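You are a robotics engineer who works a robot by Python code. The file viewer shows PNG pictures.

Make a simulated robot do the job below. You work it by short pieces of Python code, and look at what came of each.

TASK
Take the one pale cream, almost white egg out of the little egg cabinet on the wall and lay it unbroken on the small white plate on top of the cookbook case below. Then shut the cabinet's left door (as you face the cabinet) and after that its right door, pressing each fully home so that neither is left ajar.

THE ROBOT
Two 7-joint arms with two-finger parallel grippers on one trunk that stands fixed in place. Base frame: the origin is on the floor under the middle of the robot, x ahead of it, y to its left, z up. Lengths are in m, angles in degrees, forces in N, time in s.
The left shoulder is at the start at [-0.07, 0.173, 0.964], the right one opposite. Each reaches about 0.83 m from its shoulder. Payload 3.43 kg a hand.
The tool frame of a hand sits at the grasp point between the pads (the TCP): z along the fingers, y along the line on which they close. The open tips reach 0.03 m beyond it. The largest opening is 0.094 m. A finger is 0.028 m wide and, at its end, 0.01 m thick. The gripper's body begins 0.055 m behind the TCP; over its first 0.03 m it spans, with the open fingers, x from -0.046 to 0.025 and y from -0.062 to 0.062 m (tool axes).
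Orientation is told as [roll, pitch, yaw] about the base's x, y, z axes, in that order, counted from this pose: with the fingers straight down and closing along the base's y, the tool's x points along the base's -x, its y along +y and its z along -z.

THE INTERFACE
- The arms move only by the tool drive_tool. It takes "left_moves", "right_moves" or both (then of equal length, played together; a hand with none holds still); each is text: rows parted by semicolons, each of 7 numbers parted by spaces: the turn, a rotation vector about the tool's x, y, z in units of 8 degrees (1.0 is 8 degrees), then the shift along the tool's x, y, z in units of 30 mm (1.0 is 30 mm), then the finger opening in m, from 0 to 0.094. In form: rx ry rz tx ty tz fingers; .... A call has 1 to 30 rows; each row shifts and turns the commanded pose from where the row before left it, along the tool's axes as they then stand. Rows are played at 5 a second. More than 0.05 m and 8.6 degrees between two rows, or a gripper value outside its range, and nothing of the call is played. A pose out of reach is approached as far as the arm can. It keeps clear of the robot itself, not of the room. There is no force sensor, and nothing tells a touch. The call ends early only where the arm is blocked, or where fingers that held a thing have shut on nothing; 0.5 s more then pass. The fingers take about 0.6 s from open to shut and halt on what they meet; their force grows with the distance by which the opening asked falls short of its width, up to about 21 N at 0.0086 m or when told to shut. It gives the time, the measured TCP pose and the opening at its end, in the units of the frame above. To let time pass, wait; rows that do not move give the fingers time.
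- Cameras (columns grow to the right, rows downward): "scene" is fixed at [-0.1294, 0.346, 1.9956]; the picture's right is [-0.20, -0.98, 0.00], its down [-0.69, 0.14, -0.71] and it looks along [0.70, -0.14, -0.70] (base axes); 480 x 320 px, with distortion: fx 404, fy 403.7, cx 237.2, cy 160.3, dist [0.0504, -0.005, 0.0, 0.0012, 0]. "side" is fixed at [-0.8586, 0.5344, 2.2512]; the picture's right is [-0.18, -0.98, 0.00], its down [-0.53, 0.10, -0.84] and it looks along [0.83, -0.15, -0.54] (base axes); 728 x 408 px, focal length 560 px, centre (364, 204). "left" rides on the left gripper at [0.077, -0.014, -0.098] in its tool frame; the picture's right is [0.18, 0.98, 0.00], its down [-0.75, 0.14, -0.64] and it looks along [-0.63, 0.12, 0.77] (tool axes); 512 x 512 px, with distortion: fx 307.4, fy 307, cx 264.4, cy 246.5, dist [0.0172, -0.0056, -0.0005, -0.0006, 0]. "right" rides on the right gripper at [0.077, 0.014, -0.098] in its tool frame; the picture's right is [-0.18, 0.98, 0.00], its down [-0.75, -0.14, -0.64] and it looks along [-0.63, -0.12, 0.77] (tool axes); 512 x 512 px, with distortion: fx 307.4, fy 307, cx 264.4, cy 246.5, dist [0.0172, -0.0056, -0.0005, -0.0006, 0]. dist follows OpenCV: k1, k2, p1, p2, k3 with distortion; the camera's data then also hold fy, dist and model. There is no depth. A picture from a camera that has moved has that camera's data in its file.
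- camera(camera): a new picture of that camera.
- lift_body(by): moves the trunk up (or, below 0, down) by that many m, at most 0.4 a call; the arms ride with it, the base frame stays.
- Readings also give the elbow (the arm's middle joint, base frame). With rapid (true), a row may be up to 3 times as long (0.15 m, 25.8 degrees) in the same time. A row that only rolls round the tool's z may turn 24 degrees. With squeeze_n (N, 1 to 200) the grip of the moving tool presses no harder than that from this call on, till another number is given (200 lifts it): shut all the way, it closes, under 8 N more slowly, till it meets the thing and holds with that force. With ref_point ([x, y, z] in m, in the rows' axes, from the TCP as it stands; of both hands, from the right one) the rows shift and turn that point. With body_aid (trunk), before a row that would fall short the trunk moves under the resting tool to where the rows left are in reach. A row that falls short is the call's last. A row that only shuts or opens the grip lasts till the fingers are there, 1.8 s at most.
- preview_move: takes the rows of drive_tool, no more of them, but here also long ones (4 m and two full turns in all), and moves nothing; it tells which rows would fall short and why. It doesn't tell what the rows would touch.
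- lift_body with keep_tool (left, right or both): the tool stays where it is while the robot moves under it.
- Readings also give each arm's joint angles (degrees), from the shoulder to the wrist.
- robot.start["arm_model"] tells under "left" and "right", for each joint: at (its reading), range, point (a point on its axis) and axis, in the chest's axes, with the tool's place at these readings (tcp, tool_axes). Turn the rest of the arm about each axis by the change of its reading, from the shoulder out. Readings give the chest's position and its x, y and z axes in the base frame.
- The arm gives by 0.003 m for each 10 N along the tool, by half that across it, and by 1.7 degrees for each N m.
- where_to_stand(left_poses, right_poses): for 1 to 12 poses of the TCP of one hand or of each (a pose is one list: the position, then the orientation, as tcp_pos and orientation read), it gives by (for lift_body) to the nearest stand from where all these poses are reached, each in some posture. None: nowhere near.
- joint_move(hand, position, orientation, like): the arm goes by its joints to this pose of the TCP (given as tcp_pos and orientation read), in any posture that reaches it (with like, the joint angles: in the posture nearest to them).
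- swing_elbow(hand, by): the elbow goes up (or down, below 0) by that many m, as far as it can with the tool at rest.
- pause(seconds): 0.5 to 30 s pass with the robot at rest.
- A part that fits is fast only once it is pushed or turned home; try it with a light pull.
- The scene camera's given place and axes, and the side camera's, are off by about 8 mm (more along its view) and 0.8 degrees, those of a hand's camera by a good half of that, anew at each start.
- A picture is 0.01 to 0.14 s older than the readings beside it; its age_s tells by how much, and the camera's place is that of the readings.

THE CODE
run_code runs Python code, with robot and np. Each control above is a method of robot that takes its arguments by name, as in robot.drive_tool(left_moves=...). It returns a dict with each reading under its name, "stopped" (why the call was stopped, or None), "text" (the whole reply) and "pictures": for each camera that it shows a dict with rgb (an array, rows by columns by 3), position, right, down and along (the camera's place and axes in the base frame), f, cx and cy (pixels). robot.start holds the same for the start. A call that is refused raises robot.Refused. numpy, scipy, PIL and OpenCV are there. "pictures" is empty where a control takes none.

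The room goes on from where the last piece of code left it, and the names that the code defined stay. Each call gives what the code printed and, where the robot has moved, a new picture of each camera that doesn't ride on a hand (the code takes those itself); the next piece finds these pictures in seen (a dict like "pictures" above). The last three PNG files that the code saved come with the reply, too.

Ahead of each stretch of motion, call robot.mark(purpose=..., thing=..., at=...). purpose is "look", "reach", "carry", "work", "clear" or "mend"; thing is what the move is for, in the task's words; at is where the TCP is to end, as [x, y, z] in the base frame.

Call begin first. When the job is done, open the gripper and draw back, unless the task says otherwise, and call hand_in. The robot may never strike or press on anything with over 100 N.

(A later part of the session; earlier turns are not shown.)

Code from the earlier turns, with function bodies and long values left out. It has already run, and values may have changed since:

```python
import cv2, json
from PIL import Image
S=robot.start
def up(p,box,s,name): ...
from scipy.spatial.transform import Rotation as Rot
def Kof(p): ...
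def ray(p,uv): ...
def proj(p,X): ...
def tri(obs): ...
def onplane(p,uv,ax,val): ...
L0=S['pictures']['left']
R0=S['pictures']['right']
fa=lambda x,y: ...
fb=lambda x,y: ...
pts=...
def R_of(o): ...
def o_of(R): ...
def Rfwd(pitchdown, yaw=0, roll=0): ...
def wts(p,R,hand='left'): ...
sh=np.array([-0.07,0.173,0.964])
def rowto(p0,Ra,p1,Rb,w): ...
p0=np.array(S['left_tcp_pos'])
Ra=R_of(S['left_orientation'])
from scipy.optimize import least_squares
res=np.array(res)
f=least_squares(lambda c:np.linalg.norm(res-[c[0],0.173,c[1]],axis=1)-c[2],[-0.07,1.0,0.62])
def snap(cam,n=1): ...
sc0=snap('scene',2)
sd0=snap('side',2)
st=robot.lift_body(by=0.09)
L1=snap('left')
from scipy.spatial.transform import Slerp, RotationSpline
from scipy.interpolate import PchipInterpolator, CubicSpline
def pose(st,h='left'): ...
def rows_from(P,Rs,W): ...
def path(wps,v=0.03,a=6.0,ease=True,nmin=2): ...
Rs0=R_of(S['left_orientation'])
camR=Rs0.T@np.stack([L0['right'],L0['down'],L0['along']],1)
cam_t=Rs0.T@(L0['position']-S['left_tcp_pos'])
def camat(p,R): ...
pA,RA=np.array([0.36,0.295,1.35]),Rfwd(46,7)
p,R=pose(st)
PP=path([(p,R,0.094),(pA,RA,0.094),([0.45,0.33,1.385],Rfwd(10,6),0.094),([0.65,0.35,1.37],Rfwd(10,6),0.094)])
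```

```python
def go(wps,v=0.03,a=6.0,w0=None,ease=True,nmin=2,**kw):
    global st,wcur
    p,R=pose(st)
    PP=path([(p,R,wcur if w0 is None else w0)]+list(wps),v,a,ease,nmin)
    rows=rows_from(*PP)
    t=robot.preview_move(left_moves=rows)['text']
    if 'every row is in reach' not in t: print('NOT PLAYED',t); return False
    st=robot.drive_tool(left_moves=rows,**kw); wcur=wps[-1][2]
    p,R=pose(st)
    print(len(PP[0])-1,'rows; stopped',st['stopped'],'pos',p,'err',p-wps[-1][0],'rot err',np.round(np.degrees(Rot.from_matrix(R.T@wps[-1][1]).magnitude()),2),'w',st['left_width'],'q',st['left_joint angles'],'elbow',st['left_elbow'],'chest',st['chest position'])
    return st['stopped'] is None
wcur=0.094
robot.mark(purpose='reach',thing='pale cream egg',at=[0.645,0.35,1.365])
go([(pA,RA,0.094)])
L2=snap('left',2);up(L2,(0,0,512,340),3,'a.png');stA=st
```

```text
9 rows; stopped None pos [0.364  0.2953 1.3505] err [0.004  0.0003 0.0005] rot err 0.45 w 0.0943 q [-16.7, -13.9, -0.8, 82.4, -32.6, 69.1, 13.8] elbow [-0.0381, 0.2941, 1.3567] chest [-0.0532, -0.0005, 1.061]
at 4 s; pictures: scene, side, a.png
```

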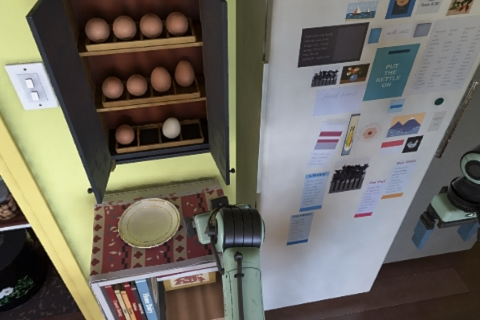

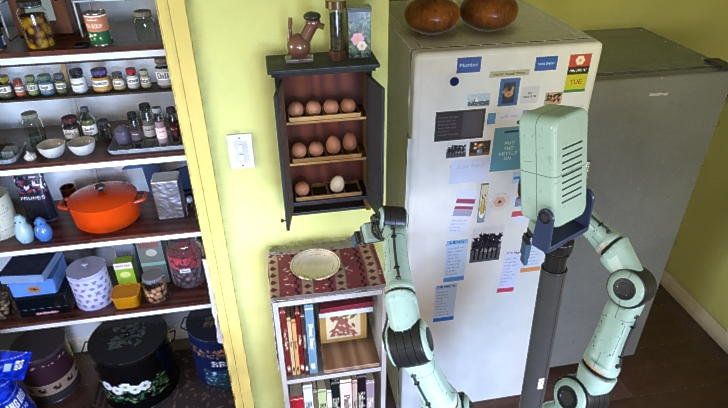

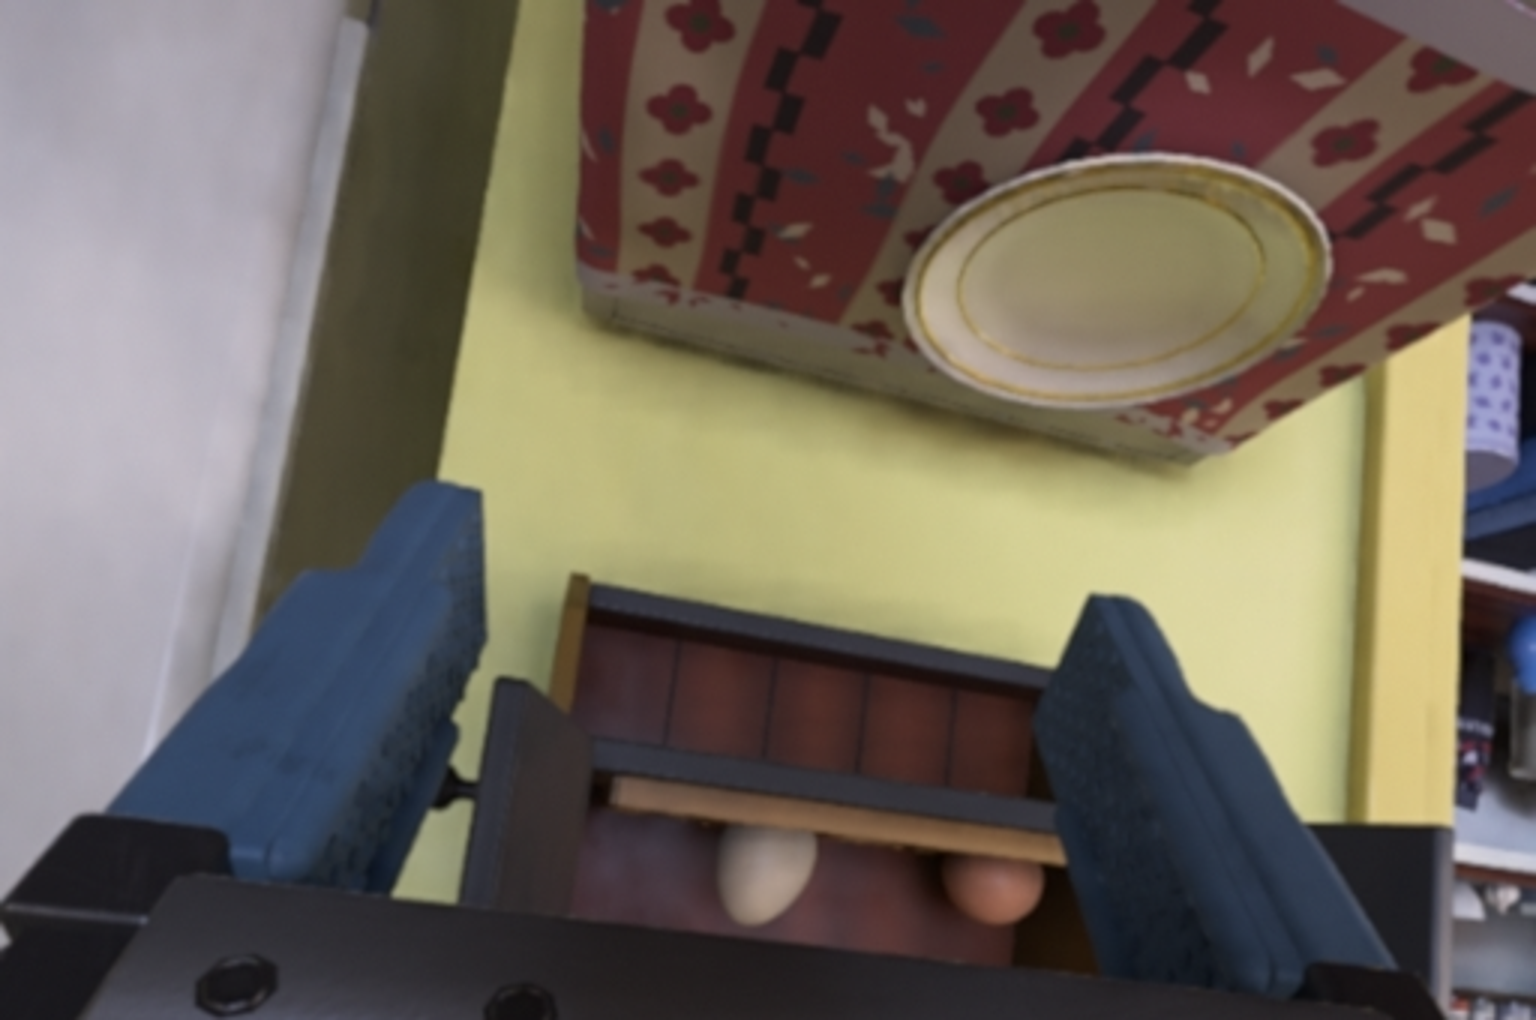

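```python
def rect(p,z,x0=0.40,x1=0.72,y0=0.21,y1=0.61,res=0.001):
    xs=np.arange(x1,x0,-res);ys=np.arange(y1,y0,-res);Y,X=np.meshgrid(ys,xs)
    uv=proj(p,np.stack([X.ravel(),Y.ravel(),np.full(X.size,z)],1)).reshape(*X.shape,2).astype(np.float32)
    return cv2.remap(p['rgb'],uv[...,0],uv[...,1],cv2.INTER_CUBIC)
ims=[rect(p,1.105) for p in (sc0,sd0,L1,L2)]
im=np.vstack([np.hstack(ims[:2]),np.hstack(ims[2:])]);print(ims[0].shape)
Image.fromarray(im).resize((im.shape[1]*2,im.shape[0]*2),Image.BICUBIC).save('a.png')
up(sc0,(80,90,240,210),9,'b.png');up(sd0,(275,150,395,240),12,'c.png')
```

```text
(320, 400, 3)
at 4 s; pictures: a.png, b.png, c.png
```

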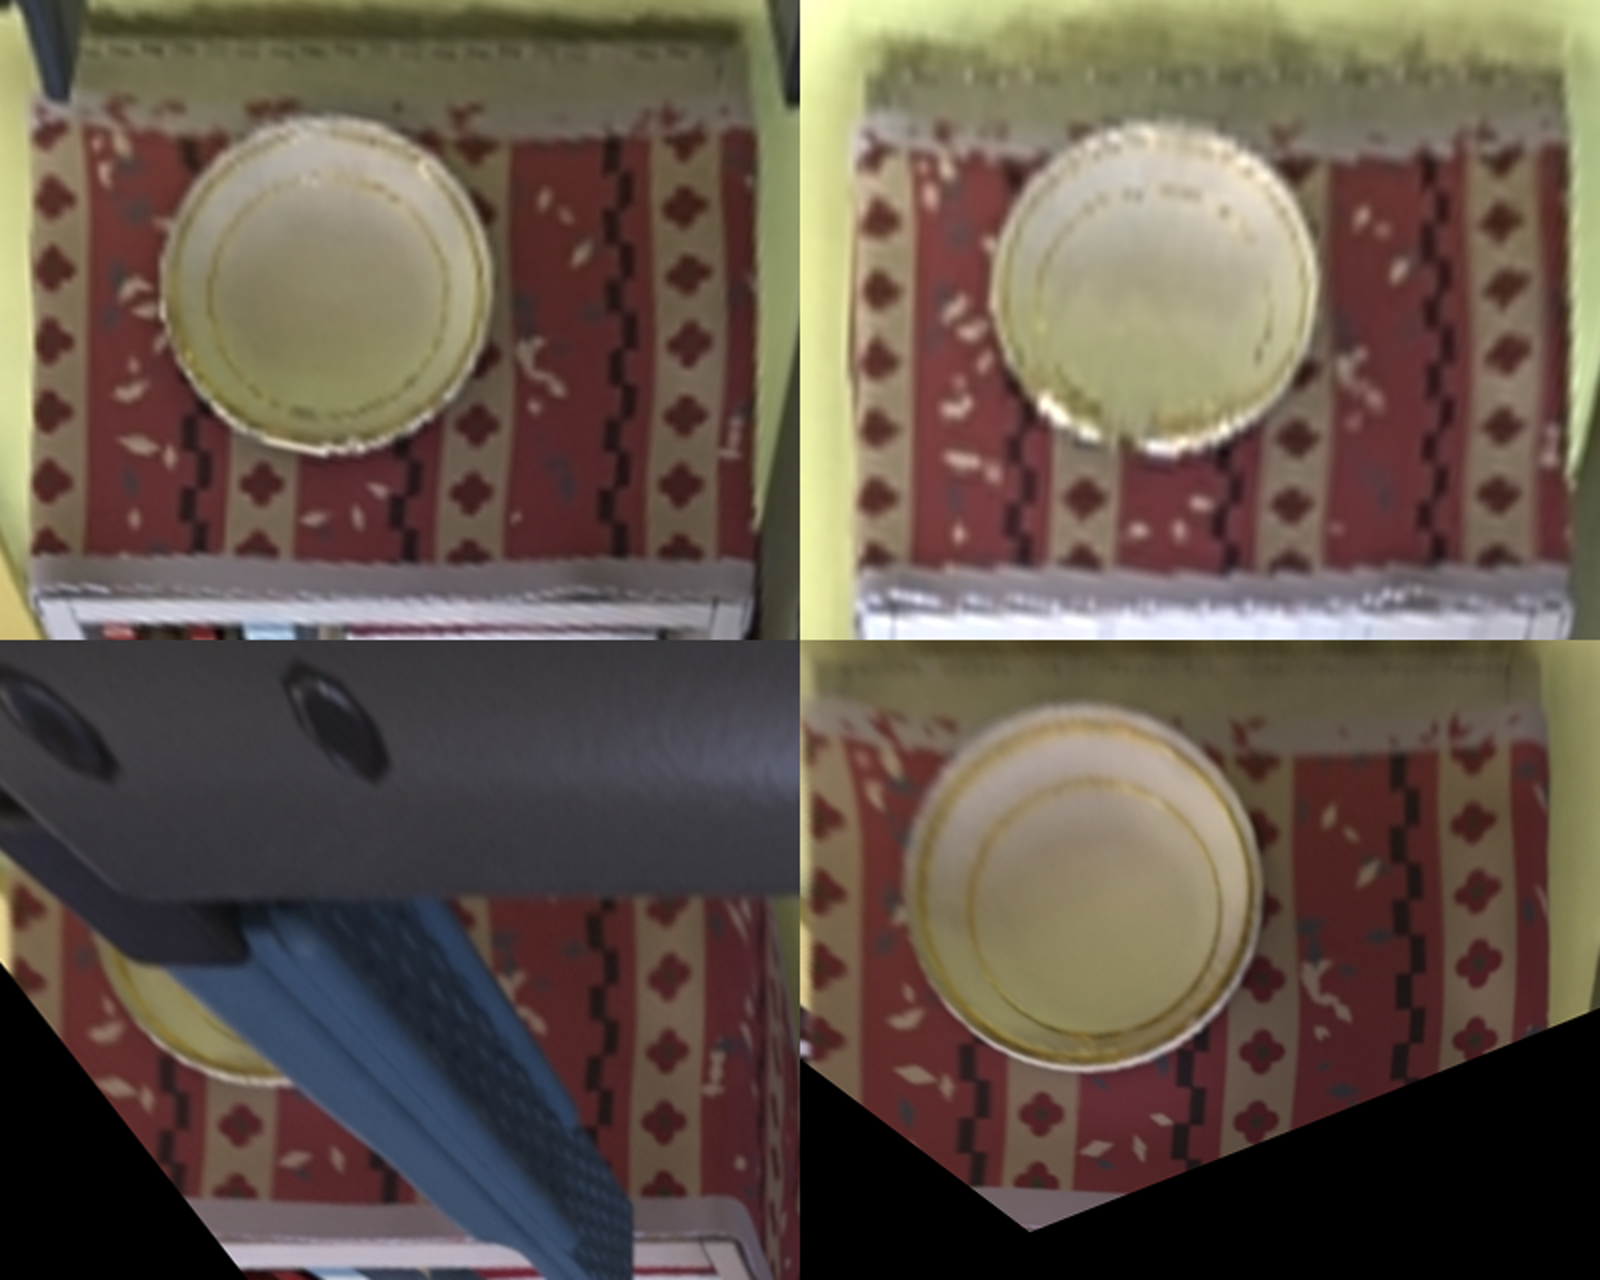

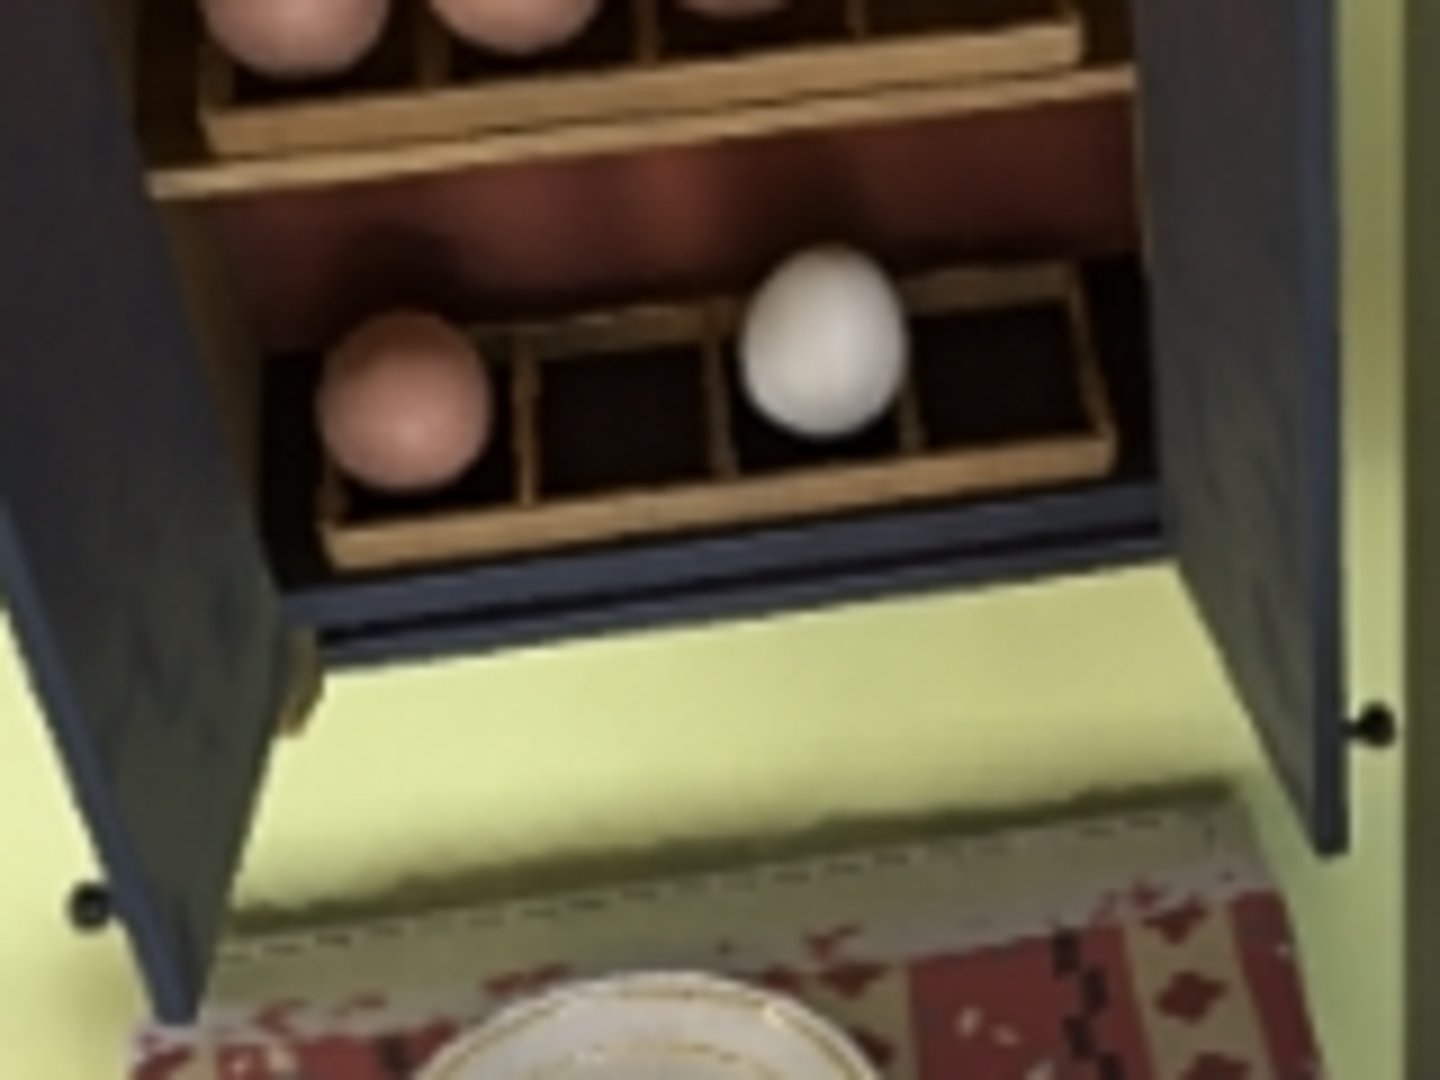

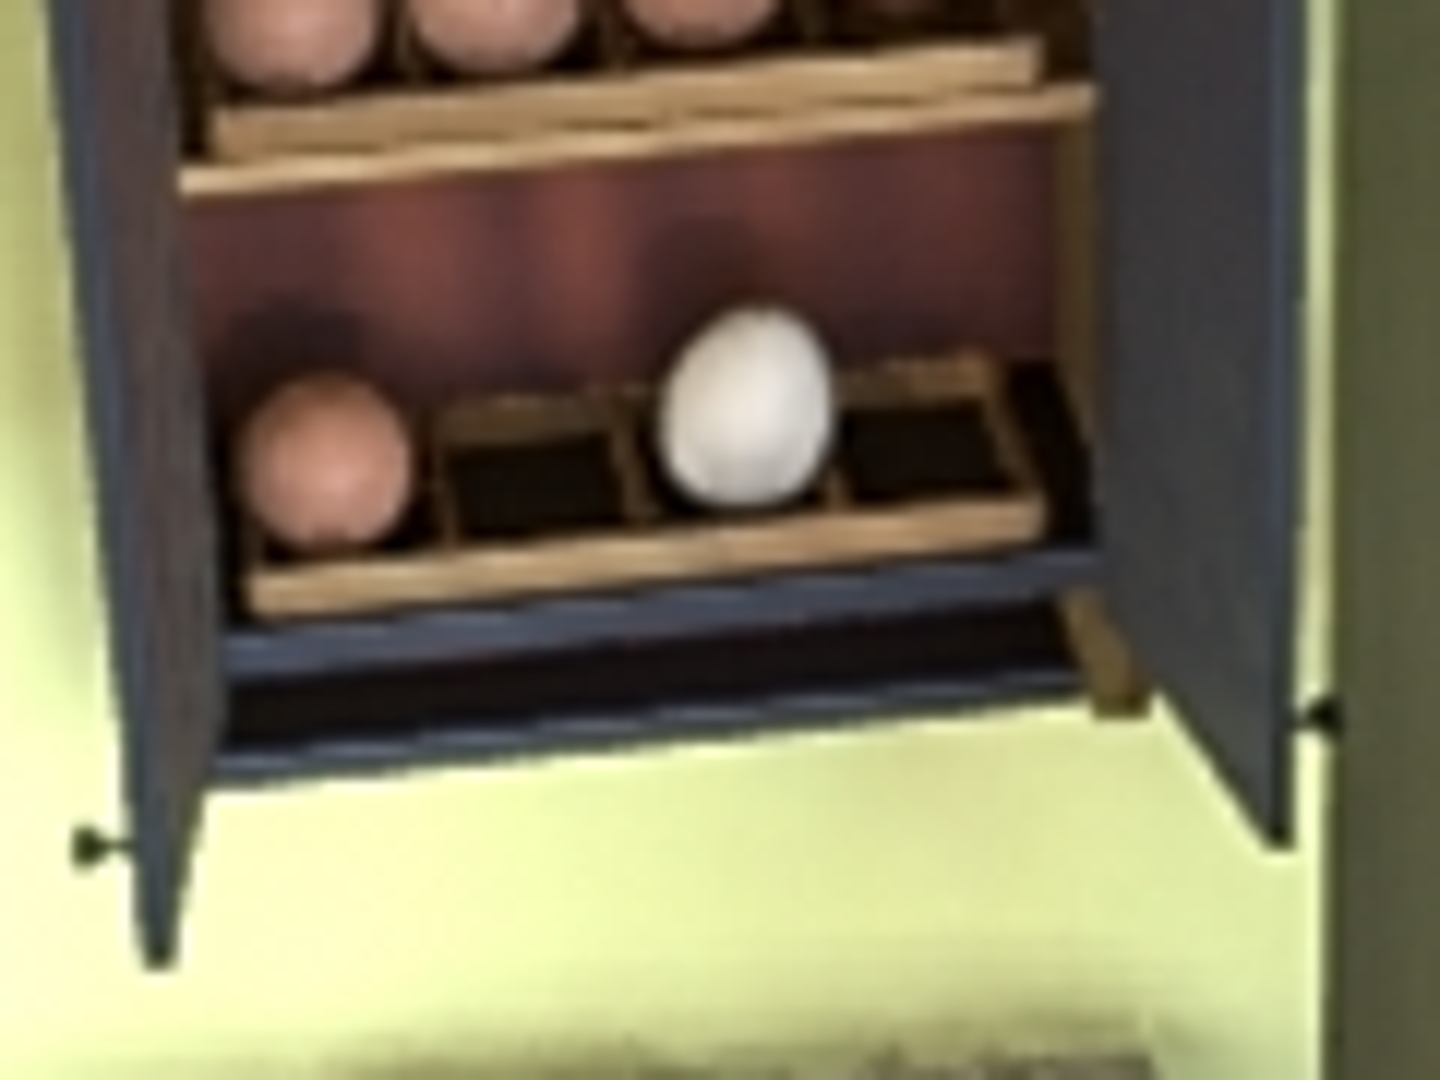

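```python
cams={'sc':(sc0,'sc'),'sd':(sd0,'sd'),'L0':(L0,'L'),'L1':(L1,'L'),'L2':(L2,'L'),'R0':(R0,'R')}
def fr(c,x,y):
    x=x%800;y=y%640;X=0.72-((y+.5)/2-.5)*0.001;Y=0.61-((x+.5)/2-.5)*0.001
    return tuple(proj(cams[c][0],[X,Y,1.105])[0])
def z_(x0,y0,s): return lambda x,y:((x+.5)/s-.5+x0,(y+.5)/s-.5+y0)
cl={'F1':dict(sc=(686,205),sd=(1502,220),L2=(1473,822)),'F2':dict(sc=(689,274),sd=(1504,286),L2=(1478,891)),
'F3':dict(sc=(689,343),sd=(1507,354),L1=(671,977),L2=(1479,963)),'F4':dict(sc=(686,413),sd=(1504,423),L1=(669,1051)),
'F5':dict(sc=(681,484),sd=(1500,494),L1=(665,1124)),'F6':dict(sc=(476,425),sd=(1294,438),L2=(1262,1051)),
'F7':dict(sc=(472,492),sd=(1291,503),L2=(1257,1120)),'F8':dict(sc=(261,484),sd=(1085,497),L1=(240,1126),L2=(1041,1113)),
'F9':dict(sc=(54,202),sd=(877,219),L2=(822,821)),'F10':dict(sc=(54,269),sd=(879,288),L2=(822,890)),'F11':dict(sc=(52,411),sd=(877,426)),'F12':dict(sc=(52,482),sd=(876,497)),
'F13':dict(sc=(314,519),sd=(1139,530),L1=(297,1160),L2=(1097,1150)),'F14':dict(sc=(582,252),sd=(1400,268),L2=(1368,872)),'F15':dict(sc=(135,444),L1=(117,1089),L2=(914,1075))}
OBS={k:{c:fr(c,*v) for c,v in d.items()} for k,d in cl.items()}
zb=z_(80,90,9);zc=z_(275,150,12);z3=z_(0,0,3)
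OBS['trayRb']=dict(sc=zb(1113,468),sd=zc(1043,537),L2=z3(614,775))
OBS['trayRt']=dict(sc=zb(1113,440),sd=zc(1043,503),L2=z3(610,806))
OBS['trayLb']=dict(sc=zb(334,571),sd=zc(252,617))
OBS['Rdoorbot']=dict(sc=zb(1330,856),sd=zc(1280,850),L2=z3(512,678))
OBS['Ldoorbot']=dict(sc=zb(176,1024),sd=zc(157,969))
OBS['Lknob']=dict(sc=zb(90,905),sd=zc(88,846));OBS['Rknob']=dict(sc=zb(1375,724),sd=zc(1325,716),L2=z3(443,787))
OBS['sideRb']=dict(sd=zc(1122,717),L2=z3(580,574))
OBS['egg']=dict(sc=zb(823,341),sd=zc(747,407),L2=z3(765,860))
OBS['brown']=dict(sc=zb(405,401),sd=zc(326,461),L2=z3(995,874))
OBS['pink']=dict(sc=z_(220,160,5)(717,275),sd=z_(370,180,4)(541,439),R0=(241,270),L1=(32,205))
for k in ('e21','e24','e11','e14','swTL','swBL','Ldoortop'): OBS[k]=dict(sc=fa(*pts[k][0]),sd=fb(*pts[k][1]))
groups=['sc','sd','L','R']
def adj(p,d):
    M=np.stack([p['right'],p['down'],p['along']],1);M2=M@Rot.from_rotvec(d[:3]).as_matrix()
    q=dict(p);q.update(position=p['position']+M@d[3:],right=M2[:,0],down=M2[:,1],along=M2[:,2]);return q
EQ=[('trayRb','trayLb',2),('trayRb','trayLb',0),('trayRb','trayRt',0),('Rdoorbot','Ldoorbot',2),('Rknob','Lknob',2),('Ldoortop','Ldoorbot',0),('Ldoortop','Ldoorbot',1),('swTL','swBL',0),('swTL','swBL',1)]
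tipobs=[((1,-1),z3(482,490)),((-1,-1),z3(487,640)),((1,1),z3(1090,597)),((-1,1),z3(1035,715))]
def BA(verbose=True):
    names=list(OBS);X0=np.array([tri([(cams[c][0],uv) for c,uv in OBS[k].items()])[0] for k in names])
    def f(x):
        D=dict(zip(groups,x[:24].reshape(4,6)));X=dict(zip(names,x[27:].reshape(-1,3)));r=[]
        for g,d in D.items():
            s=1 if g in('sc','sd') else 0.55
            r+=list(d[:3]/np.radians(0.55*s))+list(d[3:]/(np.array([0.005,0.005,0.009])*s))
        for c,(p,g) in cams.items():
            ks=[k for k in names if c in OBS[k]]
            if ks: r+=list(((proj(adj(p,D[g]),[X[k] for k in ks])-[OBS[k][c] for k in ks])/(0.4 if g in('sc','sd') else 0.8)).ravel())
        r+=[(X[k][2]-x[24])/0.0007 for k in names if k[0]=='F']
        r+=[(X[a][i]-X[b][i])/0.001 for a,b,i in EQ]
        c=adj(camat(np.zeros(3),np.eye(3)),D['L'])
        for (sx,sy),uv in tipobs: r+=list((proj(c,[sx*x[25],sy*0.0471,x[26]])[0]-uv)/np.array([1.5,4]))
        r+=[(x[26]-0.03)/0.001]
        return np.array(r)
    o=least_squares(f,np.r_[np.zeros(24),1.11,0.01,0.03,X0.ravel()],loss='soft_l1',x_scale=0.01)
    sd_=np.sqrt(np.diag(np.linalg.inv(o.jac.T@o.jac)))
    D=dict(zip(groups,o.x[:24].reshape(4,6)));X=dict(zip(names,o.x[27:].reshape(-1,3)))
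    print('cost',o.cost,'cloth z,tip',o.x[24:27],sd_[24:27])
    for g in D: print(g,np.degrees(D[g][:3]),D[g][3:])
    for i,k in enumerate(names):
        if k[0]!='F': print(k,X[k],sd_[27+3*i:30+3*i],{c:tuple(np.round(proj(adj(cams[c][0],D[cams[c][1]]),X[k])[0]-uv,1).tolist()) for c,uv in OBS[k].items()})
    print('tips',o.fun[-9:])
    return D,X
D,X=BA()
```

```text
cost 18.715953036529008 cloth z,tip [1.1175 0.0131 0.0277] [0.0019 0.0011 0.002 ]
sc [-0.0805 -0.2623 -0.3751] [-0.0023  0.001   0.0051]
sd [ 0.153  -0.3778  0.1484] [-0.0021  0.0002 -0.0007]
L [0.265  0.1367 0.1829] [ 0.0024  0.0017 -0.0038]
R [-0.1565 -0.0036 -0.0103] [-0.      0.0009 -0.0002]
trayRb [0.5975 0.2877 1.3452] [0.0027 0.0012 0.0017] {'sc': (0.1, 0.3), 'sd': (0.2, -0.1), 'L2': (0.5, 0.1)}
trayRt [0.5971 0.2875 1.3566] [0.0027 0.0011 0.0019] {'sc': (-0.1, -0.1), 'sd': (0.2, -0.3), 'L2': (0.3, -0.5)}
trayLb [0.5974 0.4905 1.3449] [0.0028 0.0018 0.0019] {'sc': (-0.3, 0.0), 'sd': (0.4, -0.1)}
Rdoorbot [0.4599 0.2536 1.3348] [0.0026 0.0009 0.0015] {'sc': (0.2, -0.1), 'sd': (0.2, 0.1), 'L2': (0.4, 0.2)}
Ldoorbot [0.4594 0.5248 1.3351] [0.0027 0.0018 0.0017] {'sc': (0.1, -0.0), 'sd': (0.1, 0.1)}
Lknob [0.4756 0.5385 1.3615] [0.0027 0.0019 0.0017] {'sc': (0.1, -0.0), 'sd': (-0.1, 0.0)}
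Rknob [0.4764 0.2403 1.3614] [0.0024 0.001  0.0014] {'sc': (-0.3, 0.0), 'sd': (-0.1, 0.1), 'L2': (-0.5, 0.0)}
sideRb [0.6394 0.2618 1.2589] [0.0062 0.0018 0.0029] {'sd': (-0.6, 0.2), 'L2': (-0.8, 0.2)}
egg [0.6346 0.3589 1.3706] [0.003  0.0013 0.0019] {'sc': (0.0, 0.0), 'sd': (0.1, -0.1), 'L2': (0.2, -0.1)}
brown [0.6369 0.4686 1.3648] [0.0031 0.0016 0.002 ] {'sc': (-0.1, 0.2), 'sd': (-0.1, -0.0), 'L2': (-0.8, 0.2)}
pink [ 0.737  -0.3187  0.7408] [0.0078 0.0051 0.0083] {'sc': (0.0, 0.0), 'sd': (-0.1, 0.1), 'R0': (-0.0, 0.2), 'L1': (-0.1, 0.2)}
e21 [0.6393 0.4686 1.4955] [0.0072 0.0017 0.0043] {'sc': (0.0, 0.0), 'sd': (-0.0, -0.0)}
e24 [0.6685 0.3122 1.4943] [0.0107 0.0016 0.0062] {'sc': (0.0, 0.0), 'sd': (-0.1, -0.0)}
e11 [0.6368 0.469  1.6266] [0.008  0.0017 0.0041] {'sc': (-0.1, -0.2), 'sd': (0.1, 0.3)}
e14 [0.6416 0.3183 1.6244] [0.0135 0.0017 0.0063] {'sc': (-0.0, -0.1), 'sd': (0.1, 0.1)}
swTL [0.6937 0.6753 1.5376] [0.0054 0.0026 0.0031] {'sc': (-0.2, 0.1), 'sd': (0.0, -0.1)}
swBL [0.6934 0.6759 1.4249] [0.0054 0.0027 0.0034] {'sc': (0.3, -0.0), 'sd': (-0.1, -0.1)}
Ldoortop [0.4594 0.5239 1.7368] [0.0029 0.0018 0.0024] {'sc': (0.0, 0.0), 'sd': (-0.5, -0.0)}
tips [ 1.1863  0.2584  1.0074 -0.1139 -1.0688 -0.2837 -1.3213  0.3262 -2.3343]
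at 4 s; pictures: none, as the robot has not moved
```

```python
robot.mark(purpose='reach',thing='pale cream egg',at=[0.633,0.359,1.376])
go([([0.425,0.338,1.373],Rfwd(28,6),0.094),([0.52,0.351,1.382],Rfwd(11,4),0.094)])
L3=snap('left',2);up(L3,(0,0,512,340),3,'a.png');stB=st
```

```text
8 rows; stopped None pos [0.5201 0.3503 1.3824] err [ 0.0001 -0.0007  0.0004] rot err 0.43 w 0.0943 q [-18.1, -0.9, -21.4, 78.8, -9.4, 17.3, -10.5] elbow [0.0278, 0.2888, 1.3563] chest [-0.0532, -0.0006, 1.061]
at 6 s; pictures: scene, side, a.png
```

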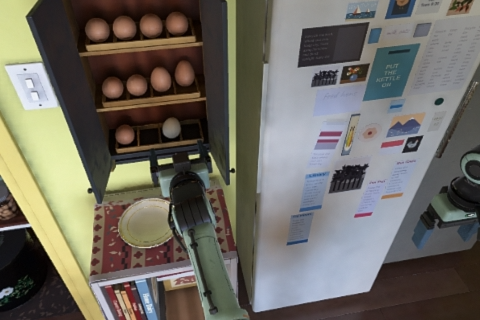

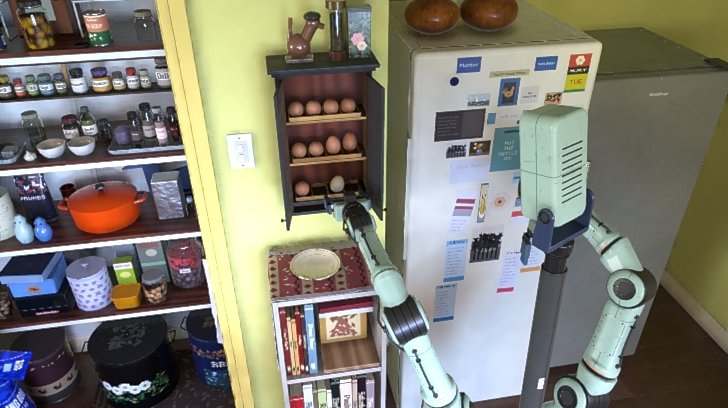

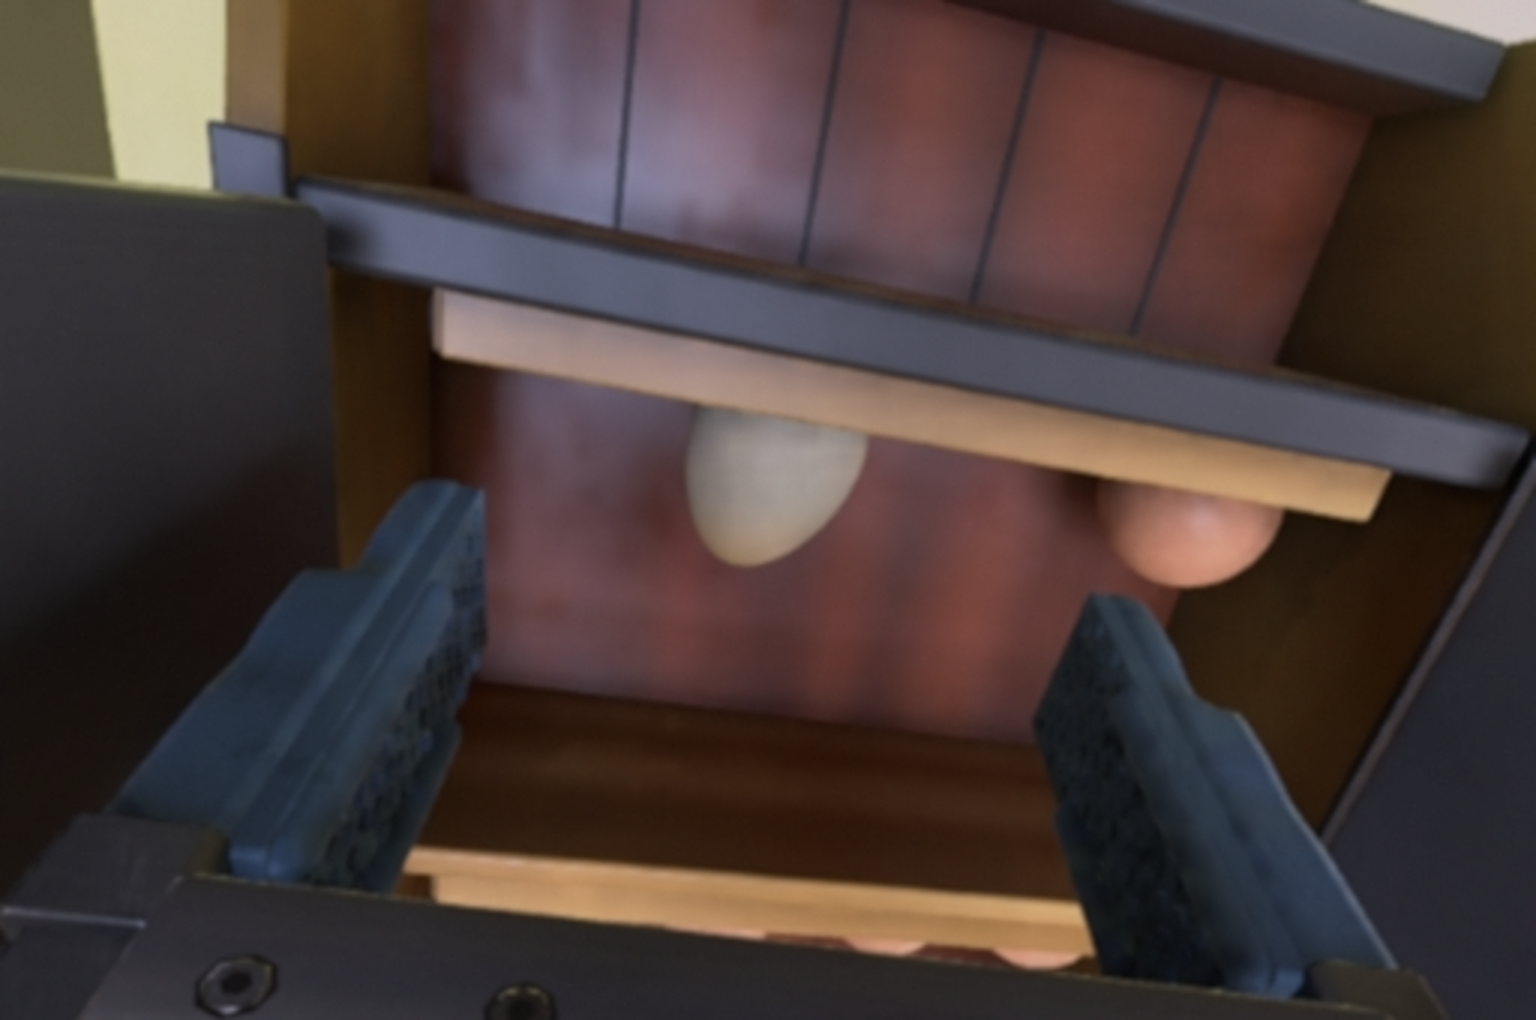

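```python
cams['L3']=(L3,'L')
OBS['trayRt']['L3']=z3(441,357)
OBS['trayLt']=dict(sc=zb(328,536),sd=zc(249,581),L3=z3(1368,521))
EQ+=[('trayRt','trayLt',2),('trayLt','trayLb',0),('trayLt','trayLb',1)]
OBS['egg'].pop('L2');OBS['brown'].pop('L2')
D,X=BA()
C={c:adj(p,D[g]) for c,(p,g) in cams.items()}
scB=snap('scene',2);sdB=snap('side',2)
def overlay(p,box,s,name,polys=(),dots=()):
    im=np.array(Image.fromarray(p['rgb']).crop(box).resize(((box[2]-box[0])*s,(box[3]-box[1])*s),Image.BICUBIC))
    im=(255*(im/255.)**0.7).astype(np.uint8)
    T=lambda P:np.round((proj(p,P)+.5-box[:2])*s-.5).astype(np.int32)
    for P in polys: cv2.polylines(im,[T(np.array(P))],True,(0,255,0),1,cv2.LINE_AA)
    for P in dots: cv2.circle(im,tuple(map(int,T(P)[0])),3,(255,0,0),-1)
    Image.fromarray(im).save(name)
def fingers(st):
    p,R=pose(st);w=st['left_width']/2
    return [[p+R@np.array([x,s*w,z]) for x,z in ((-.013,.03),(.013,.03),(.013,-.03),(-.013,-.03))] for s in (1,-1)]
overlay(adj(scB,D['sc']),(120,100,240,200),10,'a.png',fingers(st))
overlay(adj(sdB,D['sd']),(300,165,390,235),14,'b.png',fingers(st))
overlay(C['L3'],(0,0,512,340),3,'c.png',fingers(st))
```

```text
cost 22.274528199977492 cloth z,tip [1.1174 0.013  0.0272] [0.0018 0.0011 0.0019]
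sc [-0.0511 -0.3468 -0.437 ] [-0.0018 -0.0002  0.0026]
sd [ 0.1666 -0.4373  0.1241] [-0.0014 -0.0008 -0.0051]
L [0.1528 0.2379 0.1853] [ 0.002   0.0019 -0.0034]
R [-0.2243 -0.0266 -0.0117] [-0.0002  0.0012 -0.0003]
trayRb [0.5999 0.2885 1.3457] [0.0021 0.0011 0.0014] {'sc': (0.2, 0.2), 'sd': (0.2, -0.1), 'L2': (0.7, -0.1)}
trayRt [0.5998 0.2893 1.3568] [0.0021 0.0009 0.0012] {'sc': (-0.5, -0.1), 'sd': (-0.1, -0.3), 'L2': (1.4, -0.8), 'L3': (-1.0, 0.0)}
trayLb [0.5997 0.492  1.3452] [0.0021 0.0016 0.0016] {'sc': (-0.2, -0.1), 'sd': (0.4, -0.1)}
Rdoorbot [0.4617 0.2539 1.3352] [0.0024 0.0009 0.0014] {'sc': (0.2, -0.1), 'sd': (0.3, 0.1), 'L2': (0.5, 0.2)}
Ldoorbot [0.4607 0.5263 1.3355] [0.0025 0.0017 0.0017] {'sc': (0.1, -0.1), 'sd': (0.1, 0.2)}
Lknob [0.4769 0.5401 1.3621] [0.0026 0.0018 0.0016] {'sc': (0.1, -0.0), 'sd': (-0.1, 0.1)}
Rknob [0.4781 0.2406 1.362 ] [0.0023 0.0008 0.0013] {'sc': (-0.2, -0.0), 'sd': (-0.0, 0.1), 'L2': (-0.3, 0.0)}
sideRb [0.6413 0.2625 1.2594] [0.006  0.0017 0.0027] {'sd': (-0.5, 0.2), 'L2': (-0.8, 0.2)}
egg [0.639  0.3602 1.3695] [0.0074 0.0013 0.0053] {'sc': (0.0, 0.0), 'sd': (-0.0, -0.0)}
brown [0.6404 0.4699 1.3648] [0.0066 0.0016 0.0046] {'sc': (0.1, 0.1), 'sd': (-0.1, -0.1)}
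pink [ 0.7428 -0.321   0.7365] [0.0078 0.0052 0.0086] {'sc': (-0.0, 0.1), 'sd': (-0.1, 0.2), 'R0': (-0.0, 0.2), 'L1': (-0.3, 0.3)}
e21 [0.6408 0.4701 1.4969] [0.0071 0.0015 0.0043] {'sc': (0.0, 0.0), 'sd': (-0.0, -0.0)}
e24 [0.6707 0.3133 1.4955] [0.0107 0.0015 0.0062] {'sc': (0.1, 0.0), 'sd': (-0.1, -0.1)}
e11 [0.638  0.4704 1.6285] [0.008  0.0016 0.004 ] {'sc': (-0.1, -0.1), 'sd': (0.1, 0.3)}
e14 [0.6434 0.3194 1.6261] [0.0134 0.0016 0.0063] {'sc': (-0.0, -0.1), 'sd': (0.1, 0.1)}
swTL [0.6946 0.6774 1.5394] [0.0053 0.0025 0.0029] {'sc': (-0.2, 0.1), 'sd': (0.0, -0.1)}
swBL [0.6943 0.678  1.4264] [0.0053 0.0025 0.0033] {'sc': (0.3, -0.0), 'sd': (-0.1, -0.1)}
Ldoortop [0.4607 0.5254 1.7386] [0.0027 0.0017 0.0022] {'sc': (0.0, 0.0), 'sd': (-0.5, -0.0)}
trayLt [0.5996 0.4919 1.3567] [0.002  0.0016 0.0011] {'sc': (-0.5, 0.2), 'sd': (0.4, -0.3), 'L3': (-0.1, -0.1)}
tips [ 0.8896  0.0992  0.7133 -0.3393 -0.7469 -0.3835 -0.9856  0.146  -2.8392]
at 6 s; pictures: a.png, b.png, c.png
```

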